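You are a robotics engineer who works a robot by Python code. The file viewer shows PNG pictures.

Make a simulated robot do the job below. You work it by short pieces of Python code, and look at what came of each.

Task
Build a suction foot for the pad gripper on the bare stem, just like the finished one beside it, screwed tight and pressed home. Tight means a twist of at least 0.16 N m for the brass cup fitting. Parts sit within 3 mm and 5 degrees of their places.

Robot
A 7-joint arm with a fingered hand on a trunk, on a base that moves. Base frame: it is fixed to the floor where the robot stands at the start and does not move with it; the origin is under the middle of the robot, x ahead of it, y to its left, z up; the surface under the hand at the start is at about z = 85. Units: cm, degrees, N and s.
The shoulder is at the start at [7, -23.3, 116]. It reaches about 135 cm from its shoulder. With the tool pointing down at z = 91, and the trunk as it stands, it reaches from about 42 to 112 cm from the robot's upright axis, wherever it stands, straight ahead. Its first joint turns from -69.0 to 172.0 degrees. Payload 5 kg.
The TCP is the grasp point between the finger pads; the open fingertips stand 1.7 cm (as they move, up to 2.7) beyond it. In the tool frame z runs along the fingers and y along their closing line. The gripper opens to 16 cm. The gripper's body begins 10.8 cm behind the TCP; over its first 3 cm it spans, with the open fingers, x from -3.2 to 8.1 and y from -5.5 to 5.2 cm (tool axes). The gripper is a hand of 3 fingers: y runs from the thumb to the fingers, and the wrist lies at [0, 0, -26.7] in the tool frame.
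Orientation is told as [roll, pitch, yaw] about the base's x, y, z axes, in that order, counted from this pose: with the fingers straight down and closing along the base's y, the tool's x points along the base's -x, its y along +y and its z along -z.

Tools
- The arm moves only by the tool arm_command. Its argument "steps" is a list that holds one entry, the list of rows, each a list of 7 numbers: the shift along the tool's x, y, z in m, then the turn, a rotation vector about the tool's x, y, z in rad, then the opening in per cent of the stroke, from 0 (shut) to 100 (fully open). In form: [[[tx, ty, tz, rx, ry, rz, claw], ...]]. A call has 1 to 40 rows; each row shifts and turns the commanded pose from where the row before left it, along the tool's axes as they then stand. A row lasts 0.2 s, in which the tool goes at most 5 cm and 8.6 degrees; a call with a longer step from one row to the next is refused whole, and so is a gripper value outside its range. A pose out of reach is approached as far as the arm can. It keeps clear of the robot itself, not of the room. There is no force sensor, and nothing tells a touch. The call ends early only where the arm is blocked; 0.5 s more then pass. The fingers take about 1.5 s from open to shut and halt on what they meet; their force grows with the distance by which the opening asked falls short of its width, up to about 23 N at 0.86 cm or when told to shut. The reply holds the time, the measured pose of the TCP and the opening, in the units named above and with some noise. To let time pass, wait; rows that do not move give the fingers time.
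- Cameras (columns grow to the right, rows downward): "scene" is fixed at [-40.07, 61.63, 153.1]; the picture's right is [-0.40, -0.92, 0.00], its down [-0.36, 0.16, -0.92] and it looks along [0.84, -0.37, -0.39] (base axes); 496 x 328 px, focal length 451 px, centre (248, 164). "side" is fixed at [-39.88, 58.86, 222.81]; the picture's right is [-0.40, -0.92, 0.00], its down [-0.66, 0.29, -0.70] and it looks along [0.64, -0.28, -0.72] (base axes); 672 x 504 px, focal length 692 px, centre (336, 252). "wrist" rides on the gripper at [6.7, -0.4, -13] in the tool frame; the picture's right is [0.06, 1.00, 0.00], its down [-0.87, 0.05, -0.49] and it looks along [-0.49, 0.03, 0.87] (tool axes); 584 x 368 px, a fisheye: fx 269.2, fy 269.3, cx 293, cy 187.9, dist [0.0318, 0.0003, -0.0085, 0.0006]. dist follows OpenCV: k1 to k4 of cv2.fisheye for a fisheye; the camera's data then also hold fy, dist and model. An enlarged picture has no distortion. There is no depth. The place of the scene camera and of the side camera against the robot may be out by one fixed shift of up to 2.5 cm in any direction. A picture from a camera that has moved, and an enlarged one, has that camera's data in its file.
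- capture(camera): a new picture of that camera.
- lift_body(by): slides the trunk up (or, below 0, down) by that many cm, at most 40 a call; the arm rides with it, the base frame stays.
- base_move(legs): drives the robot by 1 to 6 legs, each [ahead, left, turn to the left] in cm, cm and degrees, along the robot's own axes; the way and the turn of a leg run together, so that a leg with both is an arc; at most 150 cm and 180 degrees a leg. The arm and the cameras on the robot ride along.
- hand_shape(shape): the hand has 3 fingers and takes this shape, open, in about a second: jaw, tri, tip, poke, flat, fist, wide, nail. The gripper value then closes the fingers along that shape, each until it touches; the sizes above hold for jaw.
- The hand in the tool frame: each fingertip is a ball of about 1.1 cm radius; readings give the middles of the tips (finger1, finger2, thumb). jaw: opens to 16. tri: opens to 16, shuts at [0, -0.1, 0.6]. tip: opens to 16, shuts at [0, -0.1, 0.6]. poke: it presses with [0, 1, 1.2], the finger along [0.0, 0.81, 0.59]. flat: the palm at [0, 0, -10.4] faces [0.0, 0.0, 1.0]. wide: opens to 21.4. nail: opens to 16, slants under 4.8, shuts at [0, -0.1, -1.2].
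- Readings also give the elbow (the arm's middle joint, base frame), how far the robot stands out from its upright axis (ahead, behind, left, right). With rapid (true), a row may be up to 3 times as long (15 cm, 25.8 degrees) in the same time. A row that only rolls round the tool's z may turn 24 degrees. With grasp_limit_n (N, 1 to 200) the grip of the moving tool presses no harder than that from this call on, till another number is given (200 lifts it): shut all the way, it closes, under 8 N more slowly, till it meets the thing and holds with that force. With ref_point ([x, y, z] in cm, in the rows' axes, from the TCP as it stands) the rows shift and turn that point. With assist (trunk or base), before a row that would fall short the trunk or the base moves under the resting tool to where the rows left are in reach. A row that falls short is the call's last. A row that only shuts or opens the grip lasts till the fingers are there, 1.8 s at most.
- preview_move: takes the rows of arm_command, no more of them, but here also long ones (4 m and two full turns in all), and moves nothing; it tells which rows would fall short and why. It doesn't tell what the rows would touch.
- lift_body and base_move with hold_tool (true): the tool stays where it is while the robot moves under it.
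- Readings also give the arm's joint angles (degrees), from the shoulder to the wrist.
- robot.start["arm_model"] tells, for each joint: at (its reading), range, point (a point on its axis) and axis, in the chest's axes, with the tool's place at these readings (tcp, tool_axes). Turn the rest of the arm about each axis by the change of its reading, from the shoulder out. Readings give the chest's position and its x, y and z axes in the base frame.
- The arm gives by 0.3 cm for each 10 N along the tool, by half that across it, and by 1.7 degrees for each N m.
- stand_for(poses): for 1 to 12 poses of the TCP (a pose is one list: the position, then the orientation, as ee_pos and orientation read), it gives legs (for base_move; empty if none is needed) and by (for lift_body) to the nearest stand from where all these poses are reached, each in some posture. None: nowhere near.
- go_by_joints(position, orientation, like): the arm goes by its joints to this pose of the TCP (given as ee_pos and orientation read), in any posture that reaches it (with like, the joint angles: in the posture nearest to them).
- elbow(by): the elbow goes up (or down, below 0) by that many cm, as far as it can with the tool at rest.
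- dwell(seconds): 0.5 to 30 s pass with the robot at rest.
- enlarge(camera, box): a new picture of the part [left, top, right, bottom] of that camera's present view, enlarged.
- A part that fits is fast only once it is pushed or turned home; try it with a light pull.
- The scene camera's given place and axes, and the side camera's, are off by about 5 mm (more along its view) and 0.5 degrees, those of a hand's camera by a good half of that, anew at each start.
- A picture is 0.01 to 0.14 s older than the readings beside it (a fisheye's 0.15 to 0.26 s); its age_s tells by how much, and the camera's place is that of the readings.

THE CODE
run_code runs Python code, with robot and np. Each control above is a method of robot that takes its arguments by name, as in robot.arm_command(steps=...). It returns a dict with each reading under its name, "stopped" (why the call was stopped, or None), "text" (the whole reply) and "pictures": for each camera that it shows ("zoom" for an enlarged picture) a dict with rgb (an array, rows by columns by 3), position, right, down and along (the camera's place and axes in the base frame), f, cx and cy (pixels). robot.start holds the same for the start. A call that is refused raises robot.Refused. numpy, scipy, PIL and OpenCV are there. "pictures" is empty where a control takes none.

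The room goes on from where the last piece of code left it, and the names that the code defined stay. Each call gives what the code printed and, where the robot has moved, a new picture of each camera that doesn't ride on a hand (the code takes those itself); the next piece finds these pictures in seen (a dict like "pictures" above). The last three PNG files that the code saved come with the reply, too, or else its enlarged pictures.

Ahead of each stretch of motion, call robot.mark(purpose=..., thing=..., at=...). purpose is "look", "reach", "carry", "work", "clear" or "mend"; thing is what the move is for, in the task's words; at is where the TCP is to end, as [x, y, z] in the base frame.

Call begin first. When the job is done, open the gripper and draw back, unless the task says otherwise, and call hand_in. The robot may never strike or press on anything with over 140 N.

Request:
begin()

```text
The code runs in /workdir/runs/start0.
t: 0.0
ee_pos: [65.38, -23.2, 122.75]
orientation: [0.1, 0.1, -0.1]
width: 15.97
shape: jaw
fingertips: [[1.49, 9.01, 0.77], [-1.48, 9.0, 0.78], [0.02, -9.17, 0.46]]
joint angles: [150.4, 34.4, -123.9, 106.5, -83.7, 46.3, 59.6]
elbow: [32.52, -52.7, 156.9]
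trunk travel left (down, up): [-55.0, 39.0]
robot x, y, heading: [0.29, -0.03, 0.0]
stands out: [72.0, 28.0, 28.0, 62.7]
chest position: [0.41, -0.53, 115.9]
chest axes: [[1.0, 0.0, -0.0035], [0.0, 1.0, 0.0037], [0.0035, -0.0037, 1.0]]
at 0 s; pictures: scene, side
```

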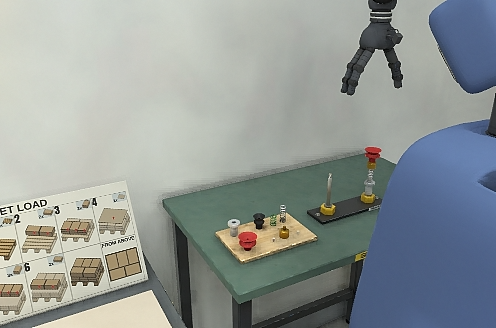

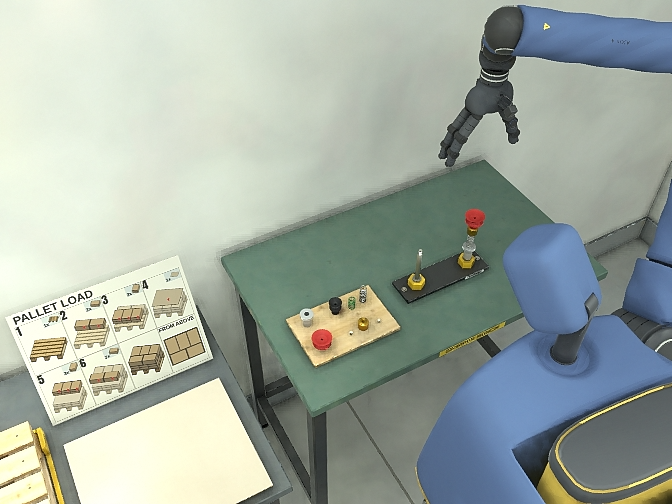

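```python
from PIL import Image
import json
print(robot.start.keys())
print(robot.start['arm_model'])
def save(p,name,scale=1):
    im=Image.fromarray(np.asarray(p['rgb']).astype('uint8'))
    if scale!=1: im=im.resize((int(im.width*scale),int(im.height*scale)),Image.LANCZOS)
    im.save(name)
Z={}
Z['s_b']=robot.enlarge(camera='side',box=[280,265,410,370])['pictures']['zoom']
Z['s_p']=robot.enlarge(camera='side',box=[385,195,515,310])['pictures']['zoom']
Z['c_all']=robot.enlarge(camera='scene',box=[305,135,400,230])['pictures']['zoom']
for k in Z:
    save(Z[k],k+'.png'); print(k,{a:b for a,b in Z[k].items() if a!='rgb'},Z[k]['rgb'].shape)
```

```text
dict_keys(['stopped', 'text', 't', 'ee_pos', 'orientation', 'width', 'shape', 'fingertips', 'joint angles', 'elbow', 'trunk travel left (down, up)', 'robot x, y, heading', 'stands out', 'chest position', 'chest axes', 'pictures', 'arm_model'])
{'at': [150.38, 34.44, -123.9, 106.5, -83.7, 46.26, 59.63], 'range': [[-66.0, 170.0], [-23.0, 147.0], [-147.0, 147.0], [2.0, 144.0], [-84.0, 84.0], [-115.0, 115.0], [-172.0, 172.0]], 'point': [[6.59, -14.09, 0.13], [6.59, -22.89, 0.16], [13.42, -32.37, 12.3], [32.04, -51.92, 41.12], [58.53, -18.57, 40.57], [64.44, -22.06, 34.12], [64.47, -22.1, 28.62]], 'axis': [[0.0, -1.0, 0.0037], [0.871, -0.0019, -0.4912], [0.4051, -0.5629, 0.7205], [-0.5681, 0.4625, 0.6807], [0.5919, -0.3451, 0.7284], [0.506, 0.8625, -0.0025], [0.0061, -0.0065, -1.0]], 'slides': [False, False, False, False, False, False, False], 'tcp': [64.6, -22.23, 7.45], 'tool_axes': [[-1.0, 0.0004, -0.0061], [0.0004, 1.0, -0.0065], [0.0061, -0.0065, -1.0]]}
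s_b {'position': array([-39.88,  58.86, 222.81]), 'right': array([-0.3986, -0.9171,  0.    ]), 'down': array([-0.6575,  0.2857, -0.6972]), 'along': array([ 0.6394, -0.2779, -0.7169]), 'f': 3323.3, 'cx': 292.8, 'cy': -62.4, 'age_s': 0.039} (504, 672, 3)
s_p {'position': array([-39.88,  58.86, 222.81]), 'right': array([-0.3986, -0.9171,  0.    ]), 'down': array([-0.6575,  0.2857, -0.6972]), 'along': array([ 0.6394, -0.2779, -0.7169]), 'f': 3034.4, 'cx': -163.6, 'cy': 249.8, 'age_s': 0.039} (504, 672, 3)
c_all {'position': array([-40.07,  61.63, 153.1 ]), 'right': array([-0.4017, -0.9158,  0.    ]), 'down': array([-0.3575,  0.1568, -0.9207]), 'along': array([ 0.8431, -0.3698, -0.3903]), 'f': 1555.7, 'cx': -112.8, 'cy': 100.1, 'age_s': 0.029} (328, 496, 3)
at 0 s; pictures: s_b.png, s_p.png, c_all.png
```

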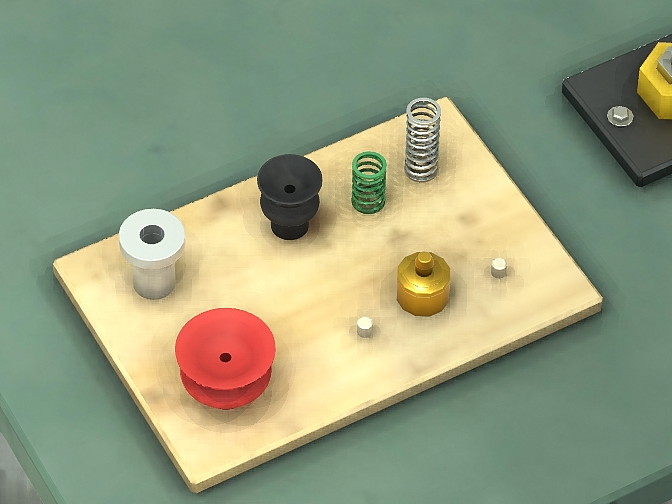

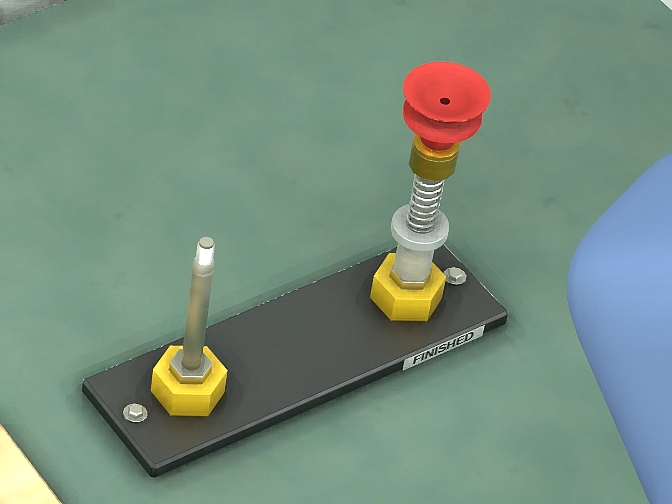

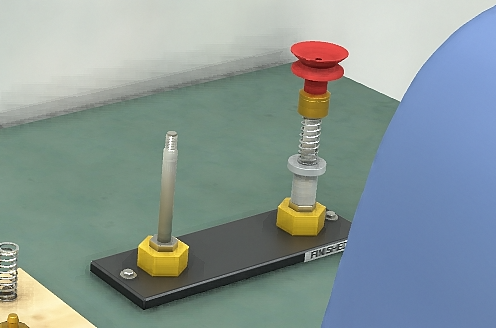

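```python
Z['c_f']=robot.enlarge(camera='scene',box=[345,140,400,210])['pictures']['zoom']
Z['c_b']=robot.enlarge(camera='scene',box=[220,198,305,256])['pictures']['zoom']
Z['s_f']=robot.enlarge(camera='side',box=[440,200,505,275])['pictures']['zoom']
for k in ['c_f','c_b','s_f']:
    save(Z[k],k+'.png',2 if k[0]=='c' else 1.5); print(k,{a:b for a,b in Z[k].items() if a!='rgb'},Z[k]['rgb'].shape)
```

```text
c_f {'position': array([-40.07,  61.63, 153.1 ]), 'right': array([-0.4017, -0.9158,  0.    ]), 'down': array([-0.3575,  0.1568, -0.9207]), 'along': array([ 0.8431, -0.3698, -0.3903]), 'f': 2111.3, 'cx': -335.4, 'cy': 112.5, 'age_s': 0.029} (328, 496, 3)
c_b {'position': array([-40.07,  61.63, 153.1 ]), 'right': array([-0.4017, -0.9158,  0.    ]), 'down': array([-0.3575,  0.1568, -0.9207]), 'along': array([ 0.8431, -0.3698, -0.3903]), 'f': 2548.1, 'cx': 166.0, 'cy': -192.3, 'age_s': 0.029} (328, 496, 3)
s_f {'position': array([-39.88,  58.86, 222.81]), 'right': array([-0.3986, -0.9171,  0.    ]), 'down': array([-0.6575,  0.2857, -0.6972]), 'along': array([ 0.6394, -0.2779, -0.7169]), 'f': 4652.7, 'cx': -581.3, 'cy': 349.4, 'age_s': 0.039} (504, 672, 3)
at 0 s; pictures: c_f.png, c_b.png, s_f.png
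```

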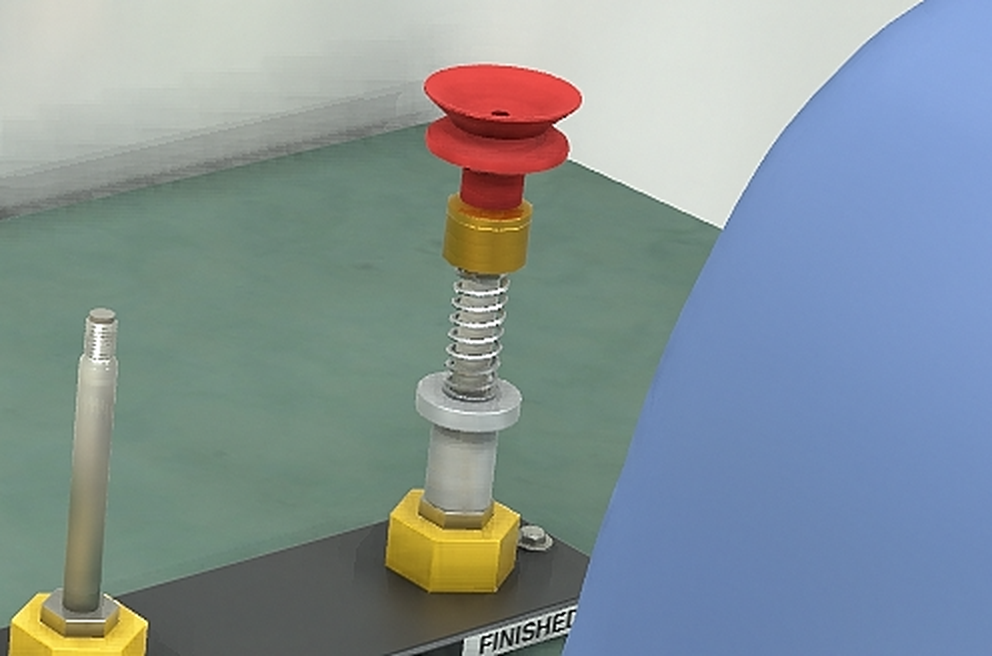

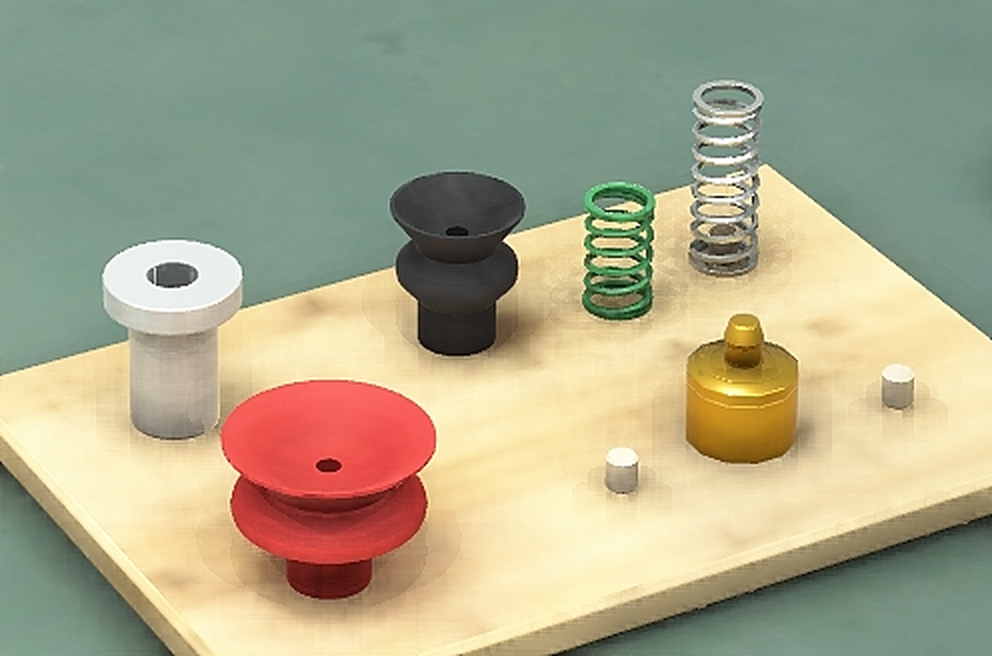

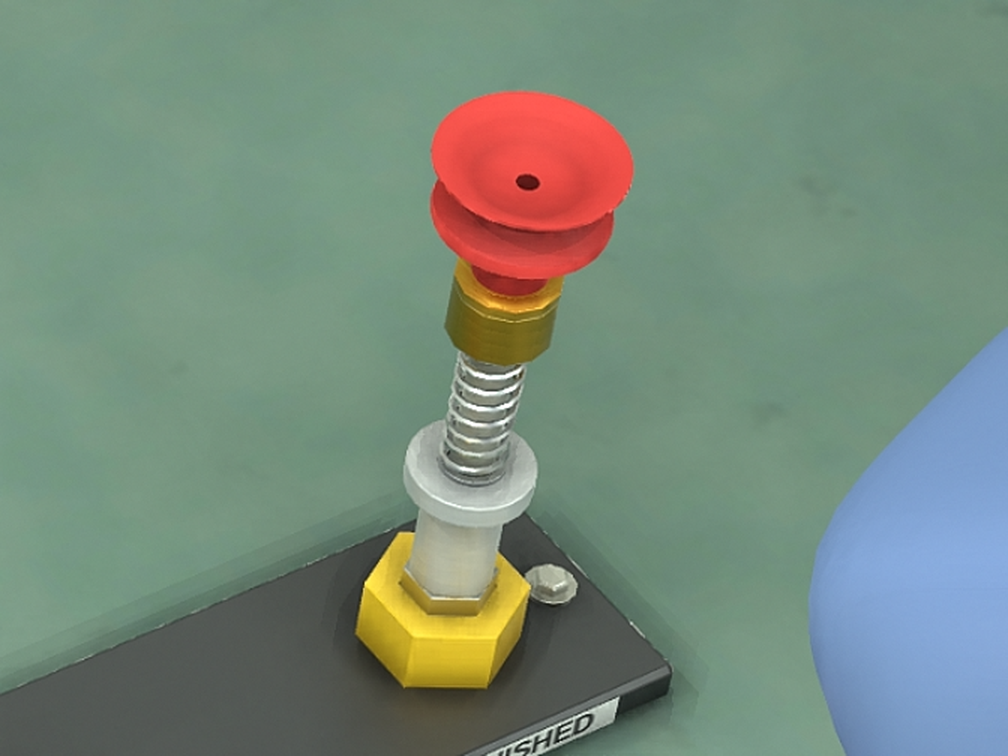

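```python
import cv2
from scipy.spatial.transform import Rotation as Rot
np.set_printoptions(precision=2,suppress=True,linewidth=150)
def ray(p,u,v):
    if 'dist' in p and p.get('dist') is not None:
        K=np.array([[p['f'],0,p['cx']],[0,p.get('fy',p['f']),p['cy']],[0,0,1.]])
        x,y=cv2.fisheye.undistortPoints(np.array([[[u,v]]],float),K,np.array(p['dist'],float))[0,0]
    else:
        x,y=(u-p['cx'])/p['f'],(v-p['cy'])/p['f']
    d=np.array(p['right'])*x+np.array(p['down'])*y+np.array(p['along'])
    return np.array(p['position'],float),d/np.linalg.norm(d)
def tri(*rs):
    A=np.zeros((3,3));b=np.zeros(3)
    for o,d in rs:
        M=np.eye(3)-np.outer(d,d);A+=M;b+=M@o
    X=np.linalg.solve(A,b)
    return X,[round(float(np.linalg.norm(np.cross(X-o,d))),2) for o,d in rs]
def onz(r,z):
    o,d=r;return o+d*(z-o[2])/d[2]
def proj(p,X):
    X=np.atleast_2d(X)-np.array(p['position']);c=np.stack([X@np.array(p[k]) for k in('right','down','along')],1)
    if 'dist' in p and p.get('dist') is not None:
        K=np.array([[p['f'],0,p['cx']],[0,p.get('fy',p['f']),p['cy']],[0,0,1.]])
        return cv2.fisheye.distortPoints((c[:,:2]/c[:,2:]).reshape(-1,1,2),K,np.array(p['dist'],float)).reshape(-1,2)
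    return c[:,:2]/c[:,2:]*p['f']+[p['cx'],p['cy']]
pts={'bush':(('s_b',152,234),('c_b',172/2,274/2)),
'redhole':(('s_b',225,357),('c_b',328/2,465/2)),
'redtop':(('s_b',225,349),('c_b',329/2,438/2)),
'blk':(('s_b',289,188),('c_b',457/2,231/2)),
'green':(('s_b',369,163),('c_b',620/2,197/2)),
'spr':(('s_b',423,110),('c_b',728/2,97/2)),
'sprbot':(('s_b',421,170),('c_b',724/2,260/2)),
'brass':(('s_b',424,257),('c_b',744/2,320/2)),
'peg1':(('s_b',365,323),('c_b',622/2,456/2)),
'peg2':(('s_b',499,264),('c_b',898/2,372/2)),
'bcorner':(('s_b',447,97),('c_b',767/2,165/2)),
'stemtop':(('s_p',206,243),('c_f',102/2,316/2)),
'stembase':(('s_p',192,363),('c_f',81/2,606/2)),
'fhole':(('s_f',527/1.5,182/1.5),('c_f',500/2,114/2)),
'ftop':(('s_f',532/1.5,160/1.5),('c_f',503/2,94/2)),
'fscrew':(('s_f',551/1.5,578/1.5),('c_f',535/2,532/2)),
}
for k,v in pts.items():
    print(k,*tri(*[ray(Z[a],u,w) for a,u,w in v]))
w0=robot.capture(camera='wrist')['pictures']['wrist'];save(w0,'w0.png',1.5)
print({a:b for a,b in w0.items() if a!='rgb'})
```

```text
bush [62.86 21.5  88.53] [0.61, 0.61]
redhole [54.7  20.83 87.56] [0.61, 0.61]
redtop [54.58 20.86 88.38] [0.61, 0.61]
blk [63.57 13.39 87.54] [0.67, 0.67]
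green [63.38  8.82 87.61] [0.68, 0.68]
spr [64.23  5.3  89.37] [0.69, 0.69]
sprbot [64.15  5.3  84.51] [0.7, 0.7]
brass [56.23  8.97 87.88] [0.66, 0.66]
peg1 [55.25 12.75 85.47] [0.63, 0.63]
peg2 [55.87  4.71 85.56] [0.66, 0.66]
bcorner [68.47  1.68 84.37] [0.7, 0.7]
stemtop [63.22 -9.91 97.75] [0.71, 0.71]
stembase [ 63.43 -10.12  87.14] [0.71, 0.71]
fhole [ 64.6  -26.08 101.67] [0.73, 0.73]
ftop [ 64.66 -26.15 102.35] [0.74, 0.74]
fscrew [ 64.89 -29.89  85.19] [0.84, 0.84]
{'position': array([ 58.73, -23.59, 135.64]), 'right': array([-0.06,  1.  ,  0.  ]), 'down': array([0.87, 0.05, 0.49]), 'along': array([ 0.49,  0.03, -0.87]), 'f': 269.2, 'cx': 293.0, 'cy': 187.9, 'fy': 269.3, 'dist': array([ 0.03,  0.  , -0.01,  0.  ]), 'model': 'fisheye', 'age_s': 0.225}
at 0 s; pictures: w0.png
```

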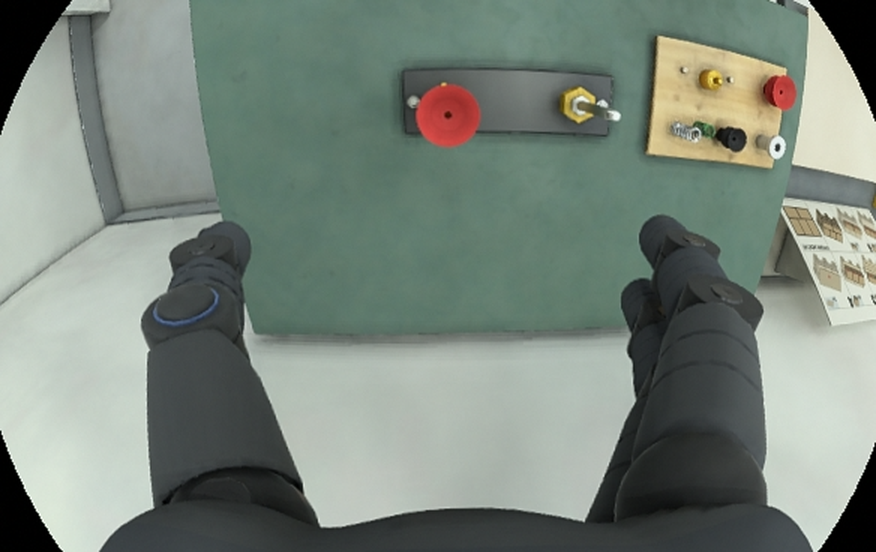

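```python
Z['w_b']=robot.enlarge(camera='wrist',box=[425,15,545,120])['pictures']['zoom']
Z['w_s']=robot.enlarge(camera='wrist',box=[345,35,435,100])['pictures']['zoom']
Z['w_f']=robot.enlarge(camera='wrist',box=[255,35,345,105])['pictures']['zoom']
np.set_printoptions(precision=3)
for k in ['w_b','w_s','w_f']:
    save(Z[k],k+'.png',1.5); print(k,{a:b for a,b in Z[k].items() if a!='rgb'},Z[k]['rgb'].shape)
```

```text
w_b {'position': array([ 58.73, -23.59, 135.64]), 'right': array([-0.062,  0.998,  0.002]), 'down': array([0.87 , 0.053, 0.491]), 'along': array([ 0.49 ,  0.032, -0.871]), 'f': 526.6, 'cx': -285.0, 'cy': 663.0, 'age_s': 0.225} (584, 584, 3)
w_s {'position': array([ 58.73, -23.59, 135.64]), 'right': array([-0.062,  0.998,  0.002]), 'down': array([0.87 , 0.053, 0.491]), 'along': array([ 0.49 ,  0.032, -0.871]), 'f': 1304.4, 'cx': -263.4, 'cy': 970.3, 'age_s': 0.225} (584, 584, 3)
w_f {'position': array([ 58.73, -23.59, 135.64]), 'right': array([-0.062,  0.998,  0.002]), 'down': array([0.87 , 0.053, 0.491]), 'along': array([ 0.49 ,  0.032, -0.871]), 'f': 1558.1, 'cx': 245.3, 'cy': 1035.9, 'age_s': 0.225} (584, 584, 3)
at 0 s; pictures: w_b.png, w_s.png, w_f.png
```

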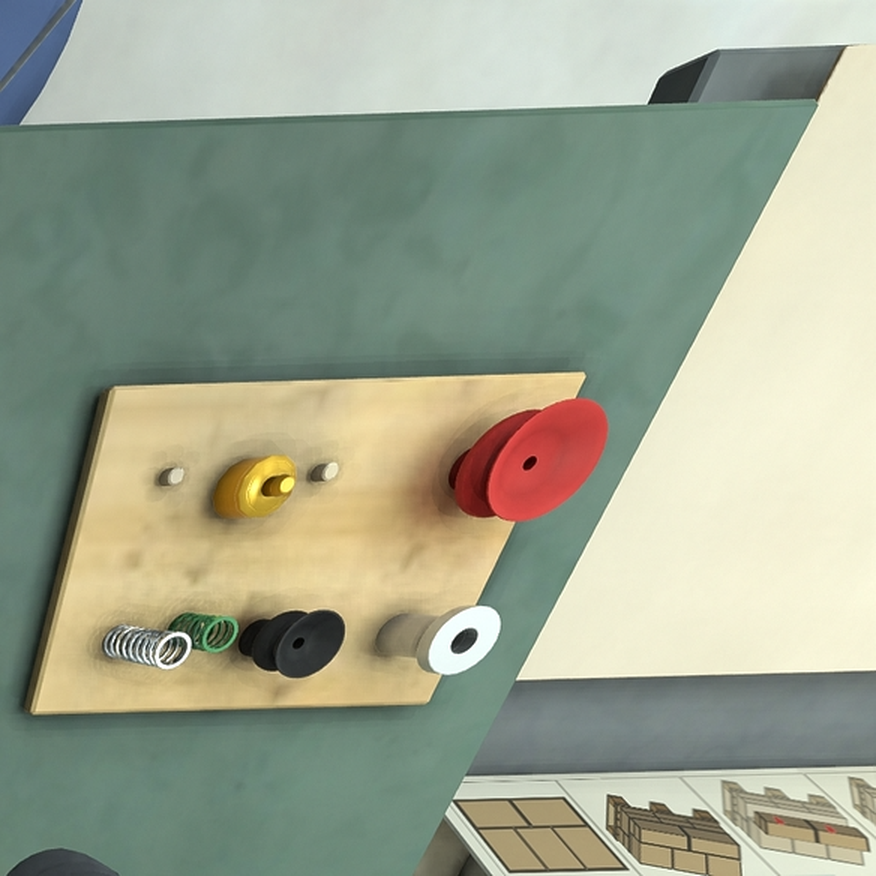

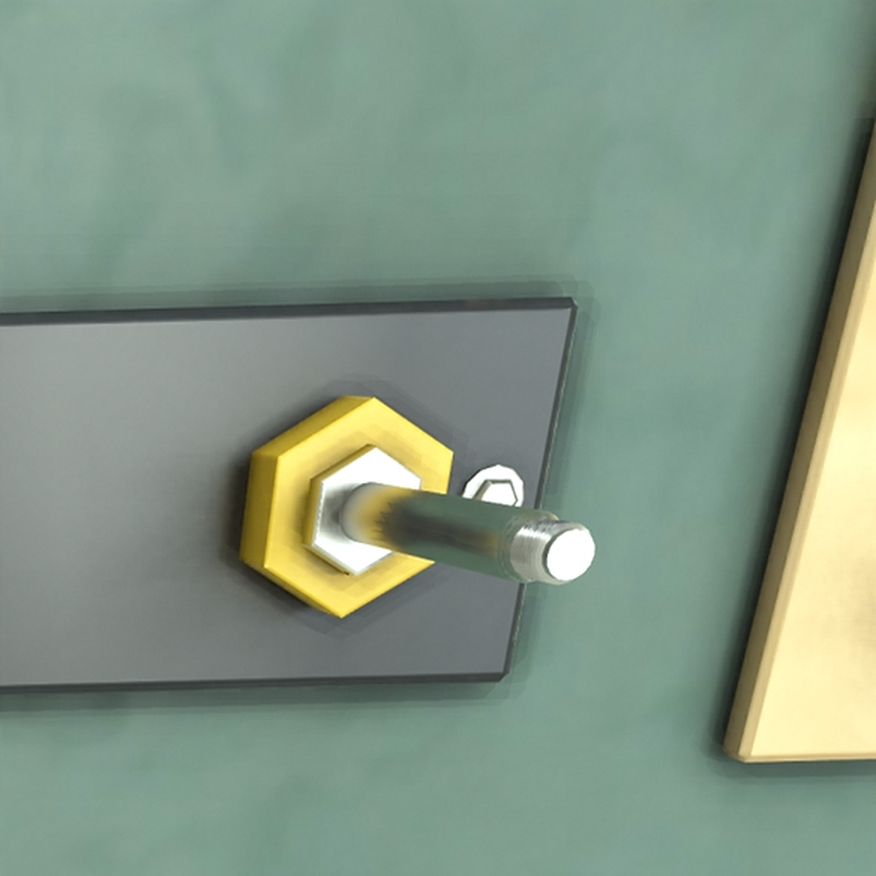

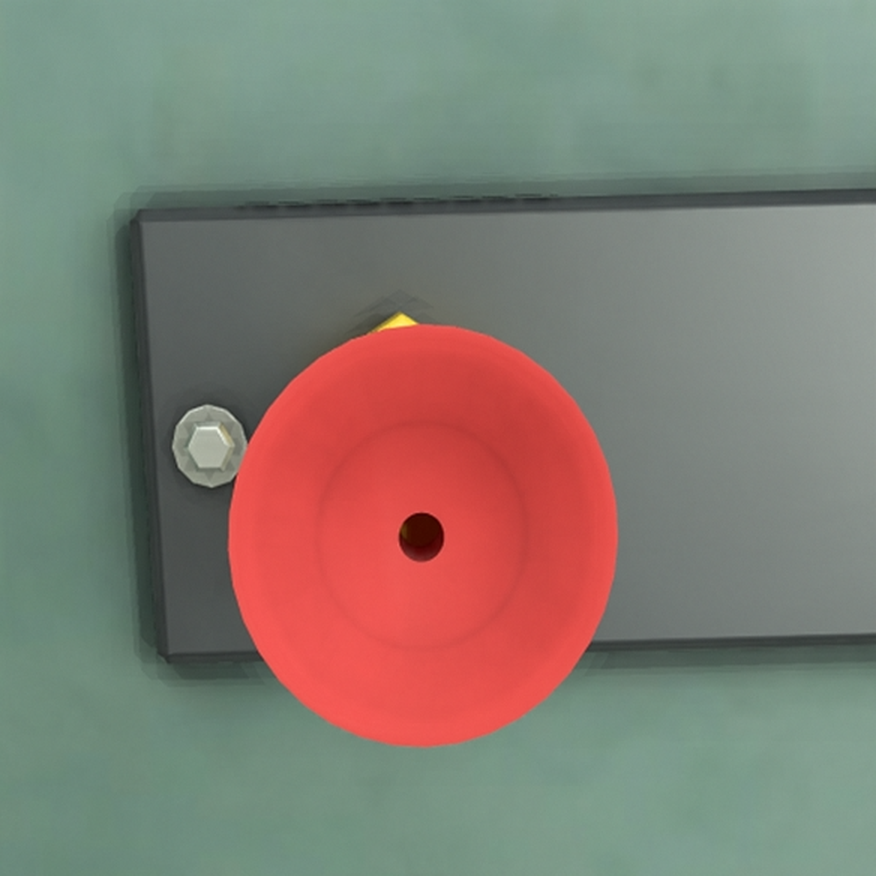

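```python
from scipy.optimize import least_squares
obs=[]
for k,v in pts.items():
    for a,u,w in v: obs.append((k,a,u,w))
for k,a,u,w in [('bush','w_b',464,641),('redhole','w_b',530,462),('blk','w_b',299,643),('green','w_b',220,633),('spr','w_b',172,650),('brass','w_b',286,485),('peg1','w_b',329,470),('peg2','w_b',175,476),('bcorner','w_b',33,714),('stemtop','w_s',570,553),('fhole','w_f',421.5,537),('fscrew','w_f',210,446)]:
    obs.append((k,a,u/1.5,w/1.5))
def camkind(a): return {'s':'side','c':'scene','w':'wrist'}[a[0]]
def adj(p,d,kind,shift=np.zeros(3),extra=None):
    q=dict(p);M=np.stack([p['right'],p['down'],p['along']],1)
    U,_,Vt=np.linalg.svd(M);M=U@Vt
    q['position']=np.array(p['position'])+M@d[:3]+(shift if kind!='wrist' else 0)
    M2=M@Rot.from_rotvec(np.radians(d[3:6])).as_matrix()
    if extra is not None:
        q['position']=q['position']+extra[:3]; M2=Rot.from_rotvec(np.radians(extra[3:])).as_matrix()@M2
    q['right'],q['down'],q['along']=M2.T
    return q
def bundle(obs,fixed={},vert=[],verbose=True):
    names=sorted({o[0] for o in obs if o[0] not in fixed})
    names=[n for n in names if len({tuple(np.round(Z[o[1]]['position'],0)) for o in obs if o[0]==n})>=2]
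    ob=[o for o in obs if o[0] in names or o[0] in fixed]
    X0=[tri(*[ray(Z[a],u,w) for k,a,u,w in ob if k==n])[0] for n in names]
    x0=np.concatenate([np.zeros(21),np.ravel(X0)])
    def un(x):
        return {'wrist':x[:6],'scene':x[6:12],'side':x[12:18]},x[18:21],{**dict(zip(names,x[21:].reshape(-1,3))),**fixed}
    def res(x):
        D,sh,P=un(x);r=[]
        C={a:adj(Z[a],D[camkind(a)],camkind(a),sh) for a in {o[1] for o in ob}}
        for k,a,u,w in ob:
            c=C[a];dist=np.linalg.norm(P[k]-c['position'])
            o,d=ray(c,u,w)
            r+=list(np.cross(P[k]-o,d)/(0.04 if a[0]=='w' else 0.05))
        r+=list(D['wrist']/[.3,.3,.3,.3,.3,.3])+list(D['scene']/[.5,.5,.8,.5,.5,.5])+list(D['side']/[.5,.5,.8,.5,.5,.5])+list(sh/1.5)
        for a,b in vert: r+=list((P[a]-P[b])[:2]/0.05)
        return np.array(r)
    s=least_squares(res,x0)
    D,sh,P=un(s.x)
    cov=np.linalg.inv(s.jac.T@s.jac);sd=np.sqrt(np.diag(cov))
    if verbose:
        print('cost',s.cost,'D',D,'sh',sh,'sd wrist',sd[:6])
        for i,n in enumerate(names): print(n,P[n],sd[21+3*i:24+3*i])
        rr=np.linalg.norm(s.fun[:3*len(ob)].reshape(-1,3),axis=1)
        print('big',[(ob[i][:2],round(rr[i],1)) for i in np.argsort(-rr)[:6]])
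    return D,sh,P
D,sh,P=bundle(obs,vert=[('stemtop','stembase'),('spr','sprbot'),('fhole','ftop')])
```

```text
cost 7.988402539857028 D {'wrist': array([-0.039,  0.028, -0.028,  0.119,  0.063,  0.108]), 'scene': array([-0.097, -0.055, -0.337,  0.345, -0.46 ,  0.081]), 'side': array([ 0.014,  0.128,  0.422, -0.205,  0.026,  0.096])} sh [-0.33   0.958 -0.949] sd wrist [0.297 0.296 0.296 0.237 0.233 0.218]
bcorner [65.549  4.709 86.089] [0.394 0.43  0.596]
blk [60.68  16.099 89.199] [0.395 0.494 0.566]
brass [53.731 11.676 89.322] [0.384 0.467 0.562]
bush [60.005 23.985 90.154] [0.407 0.547 0.562]
fhole [ 62.034 -22.604 102.688] [0.337 0.325 0.494]
fscrew [ 62.283 -26.218  86.657] [0.37  0.355 0.625]
ftop [ 62.034 -22.618 103.401] [0.34  0.327 0.489]
green [60.495 11.618 89.223] [0.387 0.466 0.565]
peg1 [52.726 15.37  86.992] [0.395 0.493 0.582]
peg2 [53.445  7.495 87.001] [0.382 0.445 0.581]
redhole [52.061 23.308 89.177] [0.407 0.544 0.568]
redtop [52.018 23.297 89.894] [0.43  0.551 0.568]
spr [61.359  8.174 90.922] [0.38  0.444 0.552]
sprbot [61.354  8.177 86.161] [0.384 0.446 0.594]
stembase [60.645 -6.819 88.733] [0.353 0.367 0.576]
stemtop [60.646 -6.797 98.904] [0.348 0.362 0.496]
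big [(('green', 'w_b'), np.float64(1.3)), (('bcorner', 's_b'), np.float64(1.1)), (('green', 's_b'), np.float64(1.0)), (('bcorner', 'w_b'), np.float64(1.0)), (('stembase', 's_p'), np.float64(0.9)), (('spr', 's_b'), np.float64(0.9))]
at 0 s; pictures: none, as the robot has not moved
```

```python
def cam(a): return adj(Z[a],D[camkind(a)],camkind(a),sh)
def zoom_at(camera,X,half,name,scale=1.5,aspect=None):
    base={'scene':robot.start['pictures']['scene'],'side':robot.start['pictures']['side']}.get(camera)
    if base is None:
        base=robot.capture(camera='wrist')['pictures']['wrist']
    b=adj(base,D[camera],camera,sh)
    u,v=proj(b,X)[0]
    H,W=base['rgb'].shape[:2]
    hx=half; hy=half*(1 if camera=='wrist' else H/W)
    box=[int(round(t)) for t in [max(0,u-hx),max(0,v-hy),min(W,u+hx),min(H,v+hy)]]
    Z[name]=robot.enlarge(camera=camera,box=box)['pictures']['zoom']
    save(Z[name],name+'.png',scale)
    return Z[name]
from PIL import ImageDraw
def ruler(name,xy,z0,z1,scale,out,crop=None,R=2.5):
    c=cam(name);im=Image.fromarray(Z[name]['rgb'].astype('uint8'));im=im.resize((int(im.width*scale),int(im.height*scale)),Image.BICUBIC)
    d=ImageDraw.Draw(im)
    for z in np.arange(z0,z1+.01,0.5):
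        X=np.array([xy[0],xy[1],z]);vd=X-c['position'];s=np.cross(vd,[0,0,1]);s/=np.linalg.norm(s)
        for sg in(-1,1):
            a,b=(proj(c,[X+sg*s*R,X+sg*s*(R+(0.5 if z%1==0 else .25))])+.5)*scale
            d.line([*a,*b],fill='blue')
            if z%1==0 and sg==1:d.text((b[0]+3,b[1]-5),'%d'%z,fill='blue')
    if crop: im=im.crop(crop)
    im.save(out)
zoom_at('scene',[62,-22.6,99],30,'c_f2',2)
zoom_at('scene',[60.6,-6.8,94],36,'c_s2',2)
print(Z['c_f2']['f'],Z['c_s2']['f'])
ruler('c_f2',P['fhole'][:2],93,104,3,'a.png',R=2.7)
ruler('c_s2',P['stemtop'][:2],87,100,3,'b.png',R=1.2)
```

```text
3724.8 3079.0
at 0 s; pictures: c_s2.png, a.png, b.png
```

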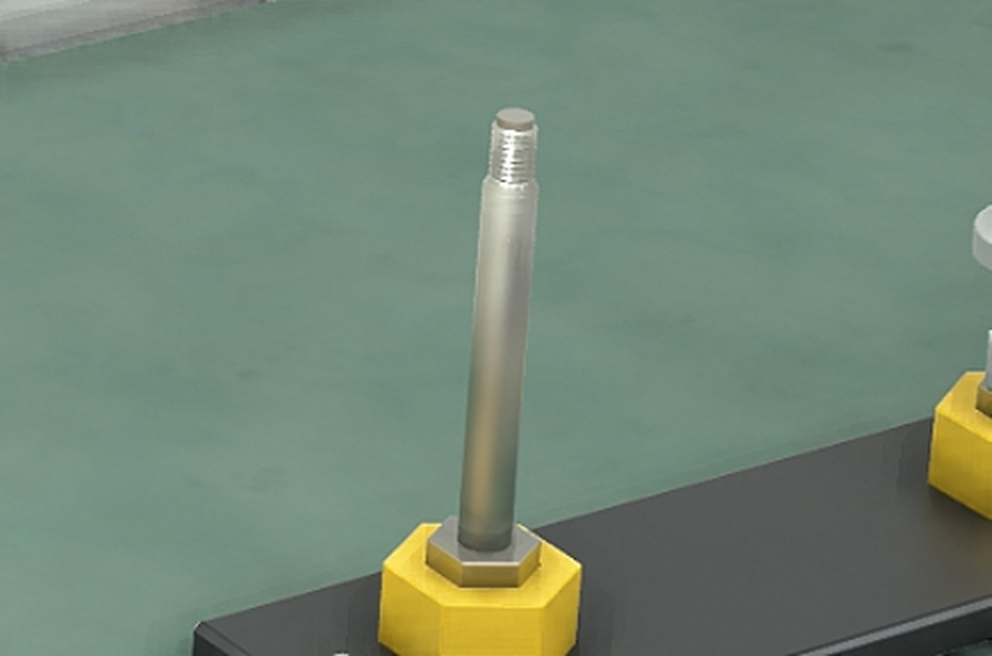

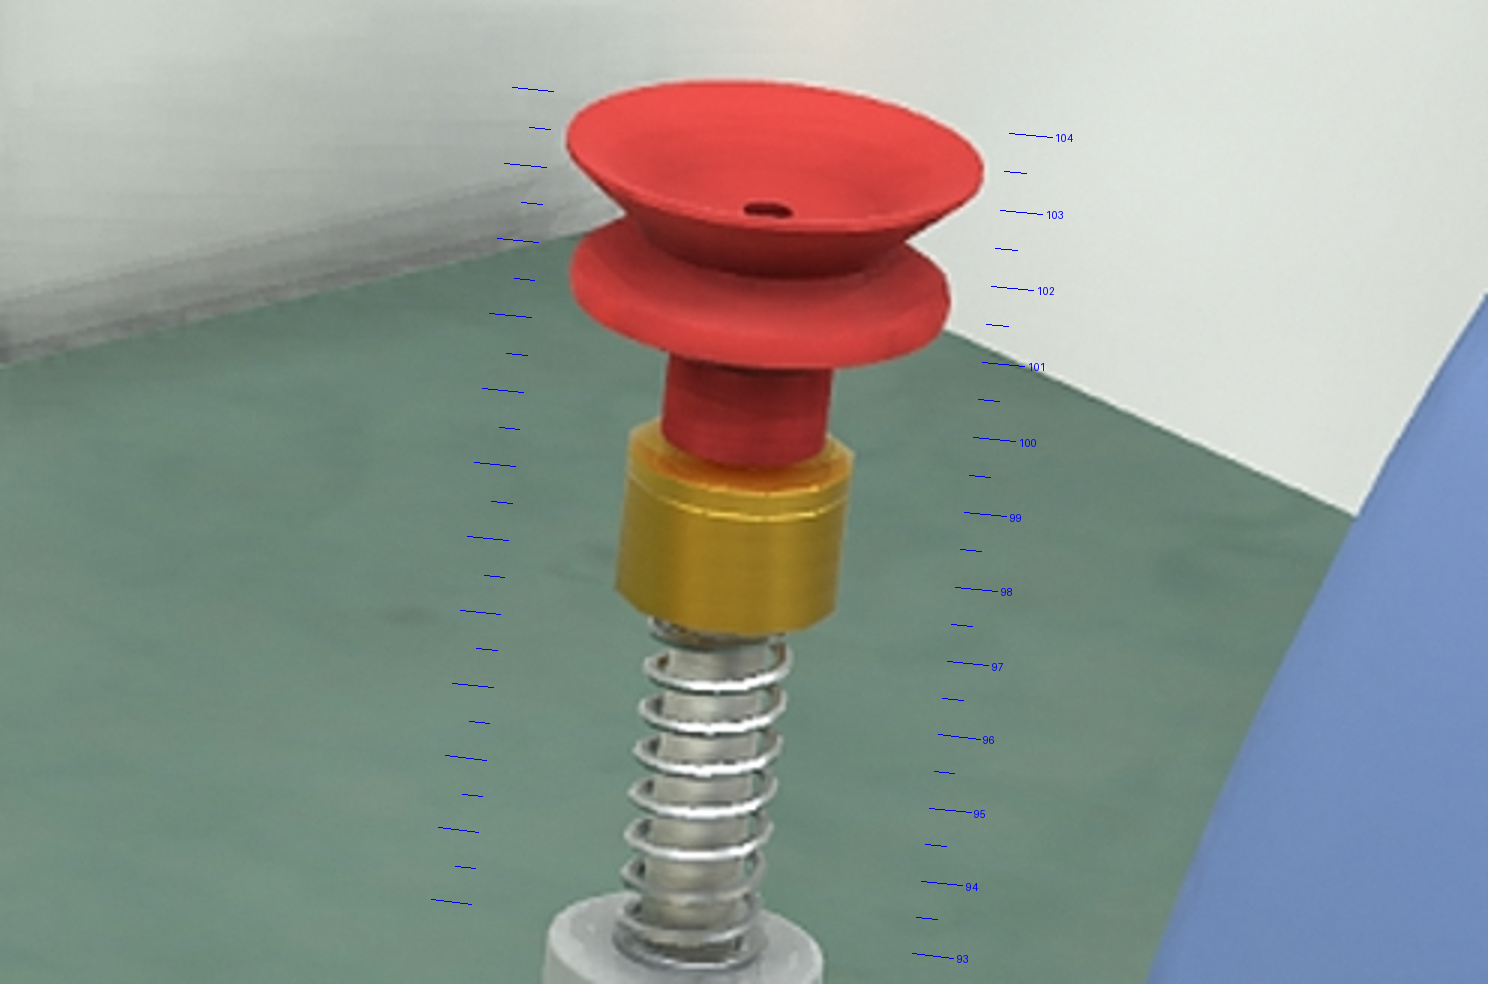

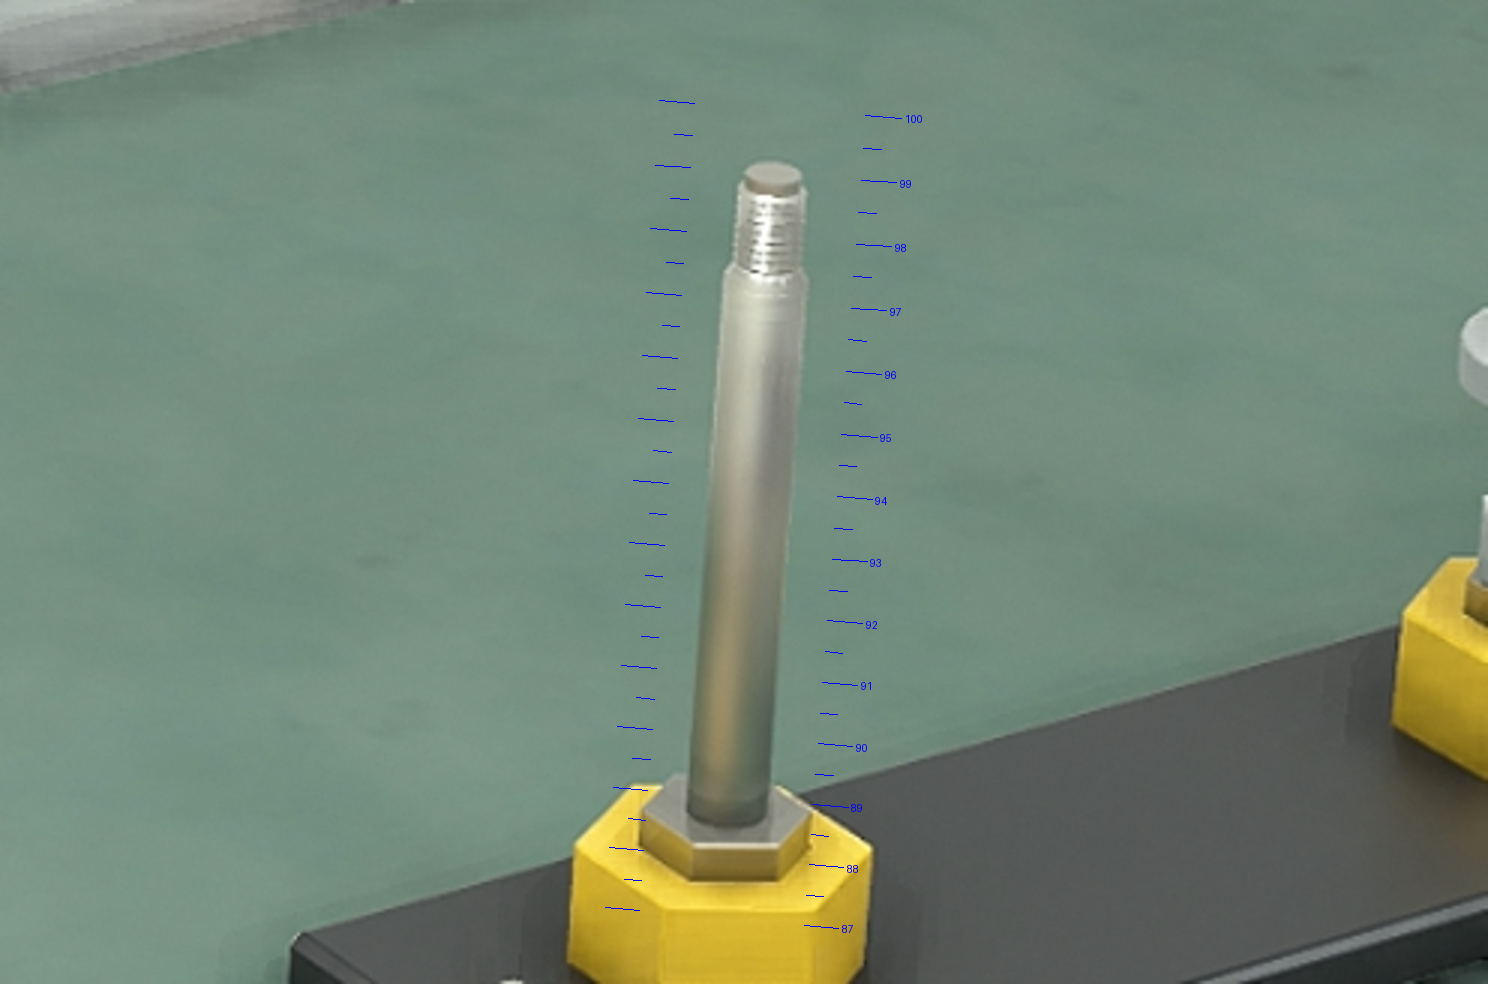

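```python
zoom_at('scene',[56,23.6,88],24,'c_b1',2)
zoom_at('scene',[57.5,10,88.3],24,'c_b2',2)
def ruler2(name,items,scale,out):
    c=cam(name);im=Image.fromarray(Z[name]['rgb'].astype('uint8'));im=im.resize((int(im.width*scale),int(im.height*scale)),Image.BICUBIC)
    d=ImageDraw.Draw(im)
    for xy,z0,z1,R in items:
      for z in np.arange(z0,z1+.01,0.5):
        X=np.array([xy[0],xy[1],z]);vd=X-c['position'];s=np.cross(vd,[0,0,1]);s/=np.linalg.norm(s)
        for sg in(-1,1):
            a,b=(proj(c,[X+sg*s*R,X+sg*s*(R+(0.3 if z%1==0 else .15))])+.5)*scale
            d.line([*a,*b],fill='blue')
            if z%1==0 and sg==1:d.text((b[0]+3,b[1]-5),'%d'%z,fill='blue')
    im.save(out)
ruler2('c_b1',[(P['bush'],86,91,2),(P['redhole'],86,91,2.6)],3,'a.png')
ruler2('c_b2',[(P['spr'],86,91,1.2),(P['brass'],86,90,1.5)],3,'b.png')
```

```text
at 0 s; pictures: c_b2.png, a.png, b.png
```

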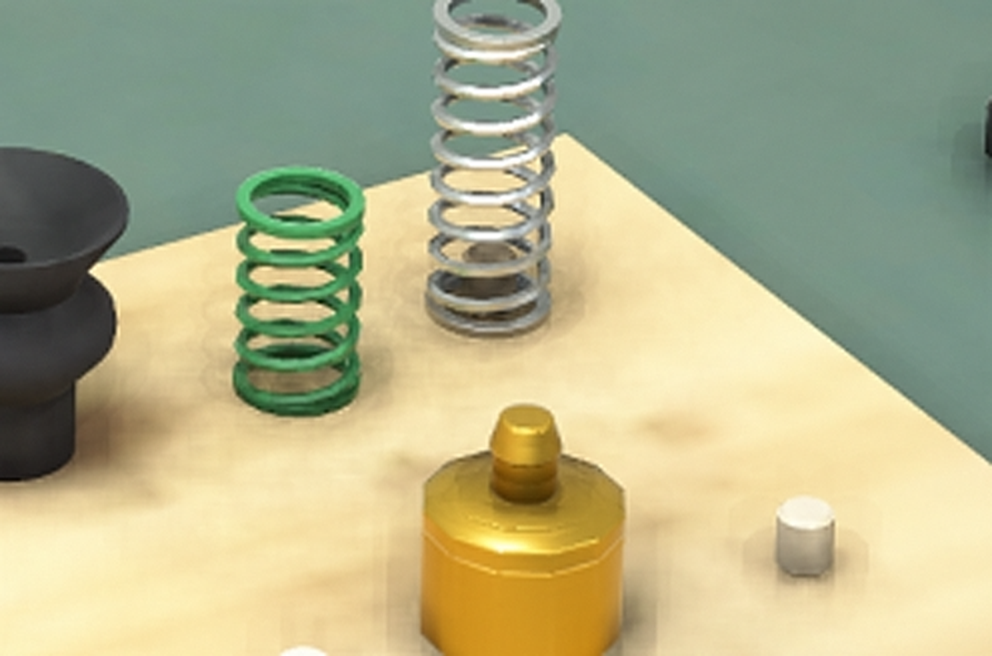

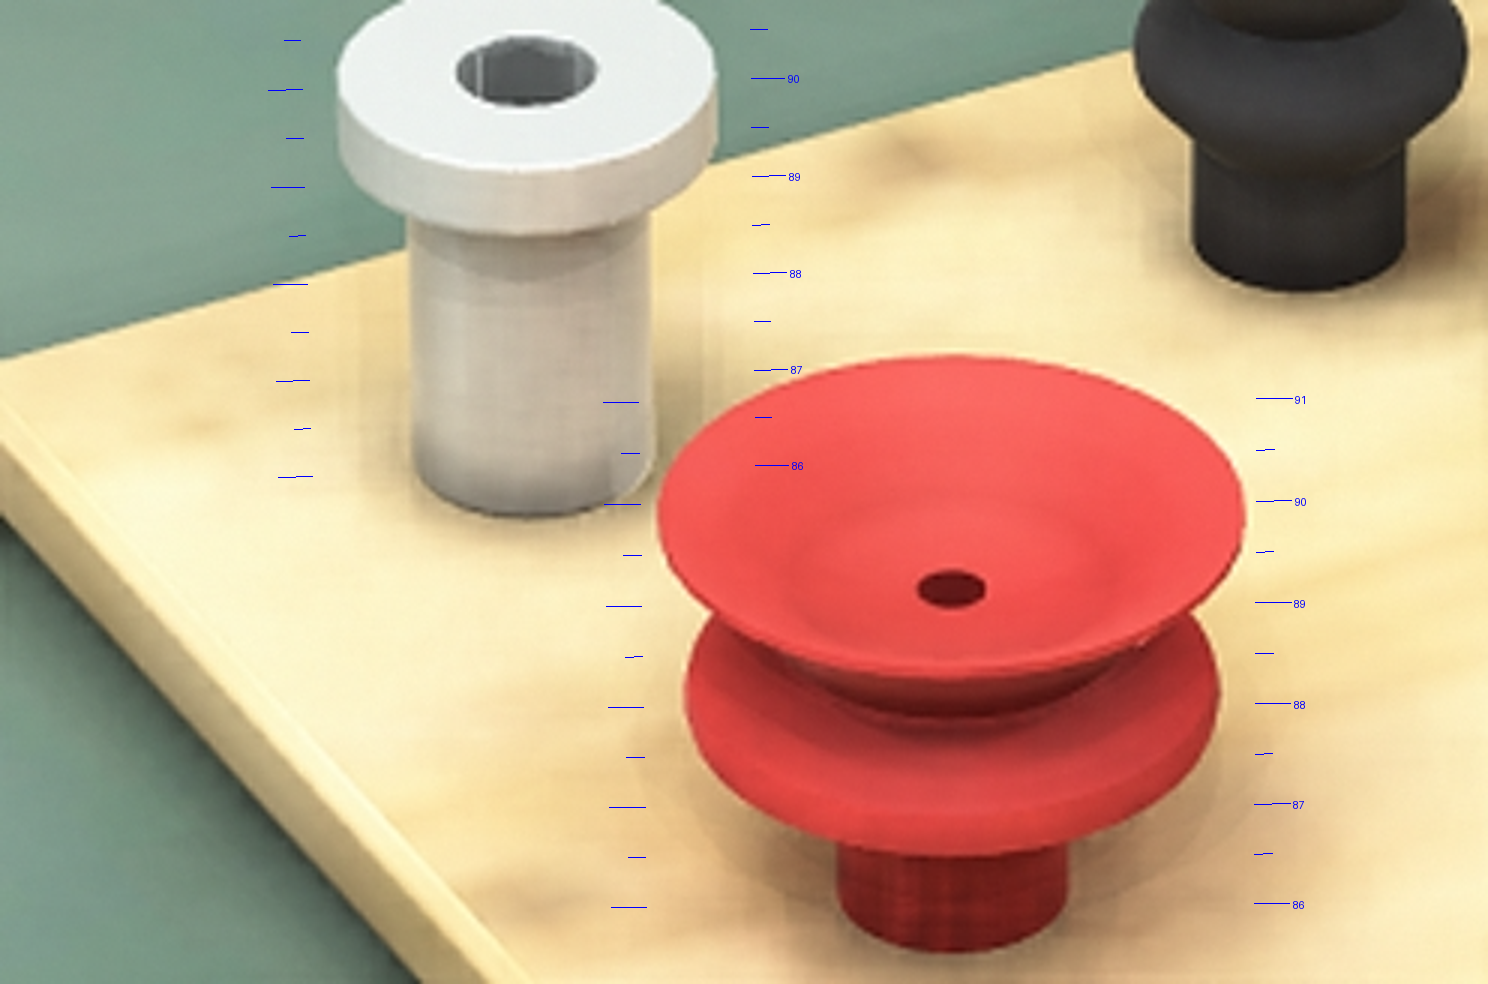

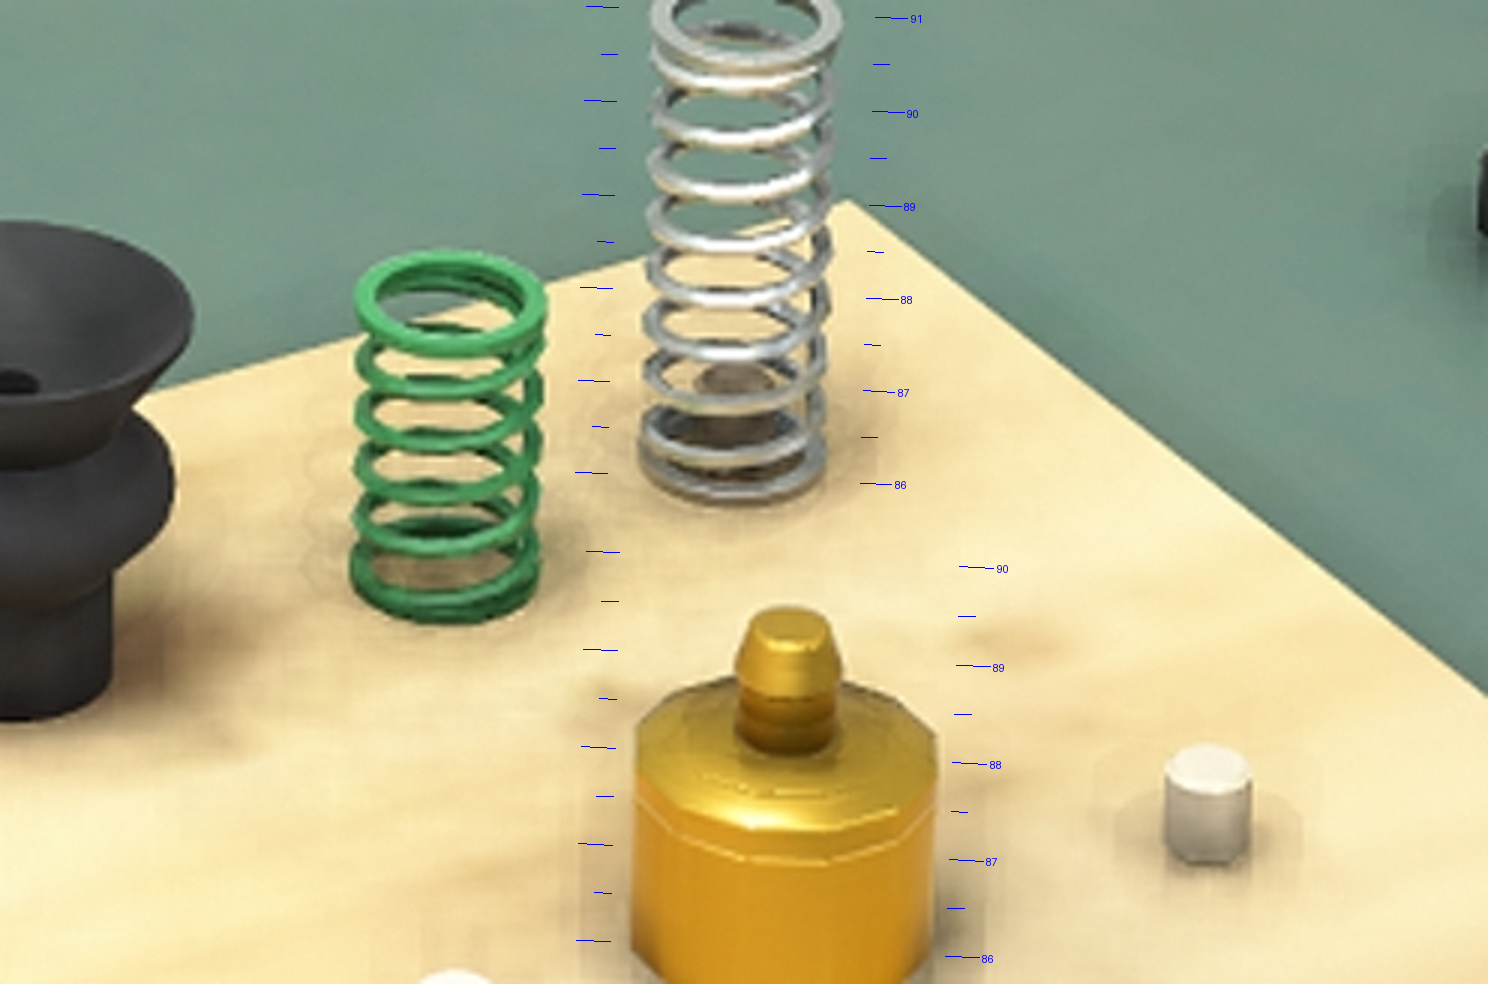

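```python
R0=np.array([[-1,0,0],[0,1,0],[0,0,-1.]])
def Rm(o): return Rot.from_euler('xyz',o,degrees=True).as_matrix()@R0
def rpy(R): return Rot.from_matrix(R@R0.T).as_euler('xyz',degrees=True)
def meas(n=12,show=False):
    rs=[robot.capture(camera='scene') for _ in range(n)]
    p=np.array([r['ee_pos'] for r in rs]);Rs=Rot.from_matrix([Rm(r['orientation']) for r in rs])
    if show: print('sd',p.std(0),np.std([r['orientation'] for r in rs],0),'t',rs[0]['t'],rs[-1]['t'])
    return dict(p=p.mean(0),R=Rs.mean().as_matrix(),w=np.mean([r['width'] for r in rs]),tips=np.mean([r['fingertips'] for r in rs],0),q=np.mean([r['joint angles'] for r in rs],0))
r=robot.capture(camera='scene');print(r['text'])
m=meas(12,True);print(m,rpy(m['R']))
CMD=dict(p=m['p'].copy(),R=m['R'].copy(),g=100.)
def rows_from(poses,start=None):
    p,R=(CMD['p'],CMD['R']) if start is None else start
    rows=[]
    for p2,R2,g in poses:
        rows.append([*(R.T@(np.array(p2)-p)/100),*Rot.from_matrix(R.T@R2).as_rotvec(),float(np.clip(g,0,100))]);p,R=np.array(p2),R2
    return [[float(x) for x in r] for r in rows]
for tgt,yaw in [([60,24,97],55),([60,24,90.8],55),([60.6,-6.8,104],55),([61.3,8.2,91],110),([53.7,11.7,88.3],95),([60.6,-6.8,100],170)]:
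    print(tgt,yaw,robot.preview_move(steps=[rows_from([(tgt,Rm([0,0,yaw]),40)])])['text'])
```

```text
taken
Traceback (most recent call last):
  File "code8", line 11, in <module>
    m=meas(12,True);print(m,rpy(m['R']))
  File "code8", line 7, in meas
    p=np.array([r['ee_pos'] for r in rs]);Rs=Rot.from_matrix([Rm(r['orientation']) for r in rs])
                ~^^^^^^^^^^
KeyError: 'ee_pos'
at 0 s; pictures: none, as the robot has not moved
```

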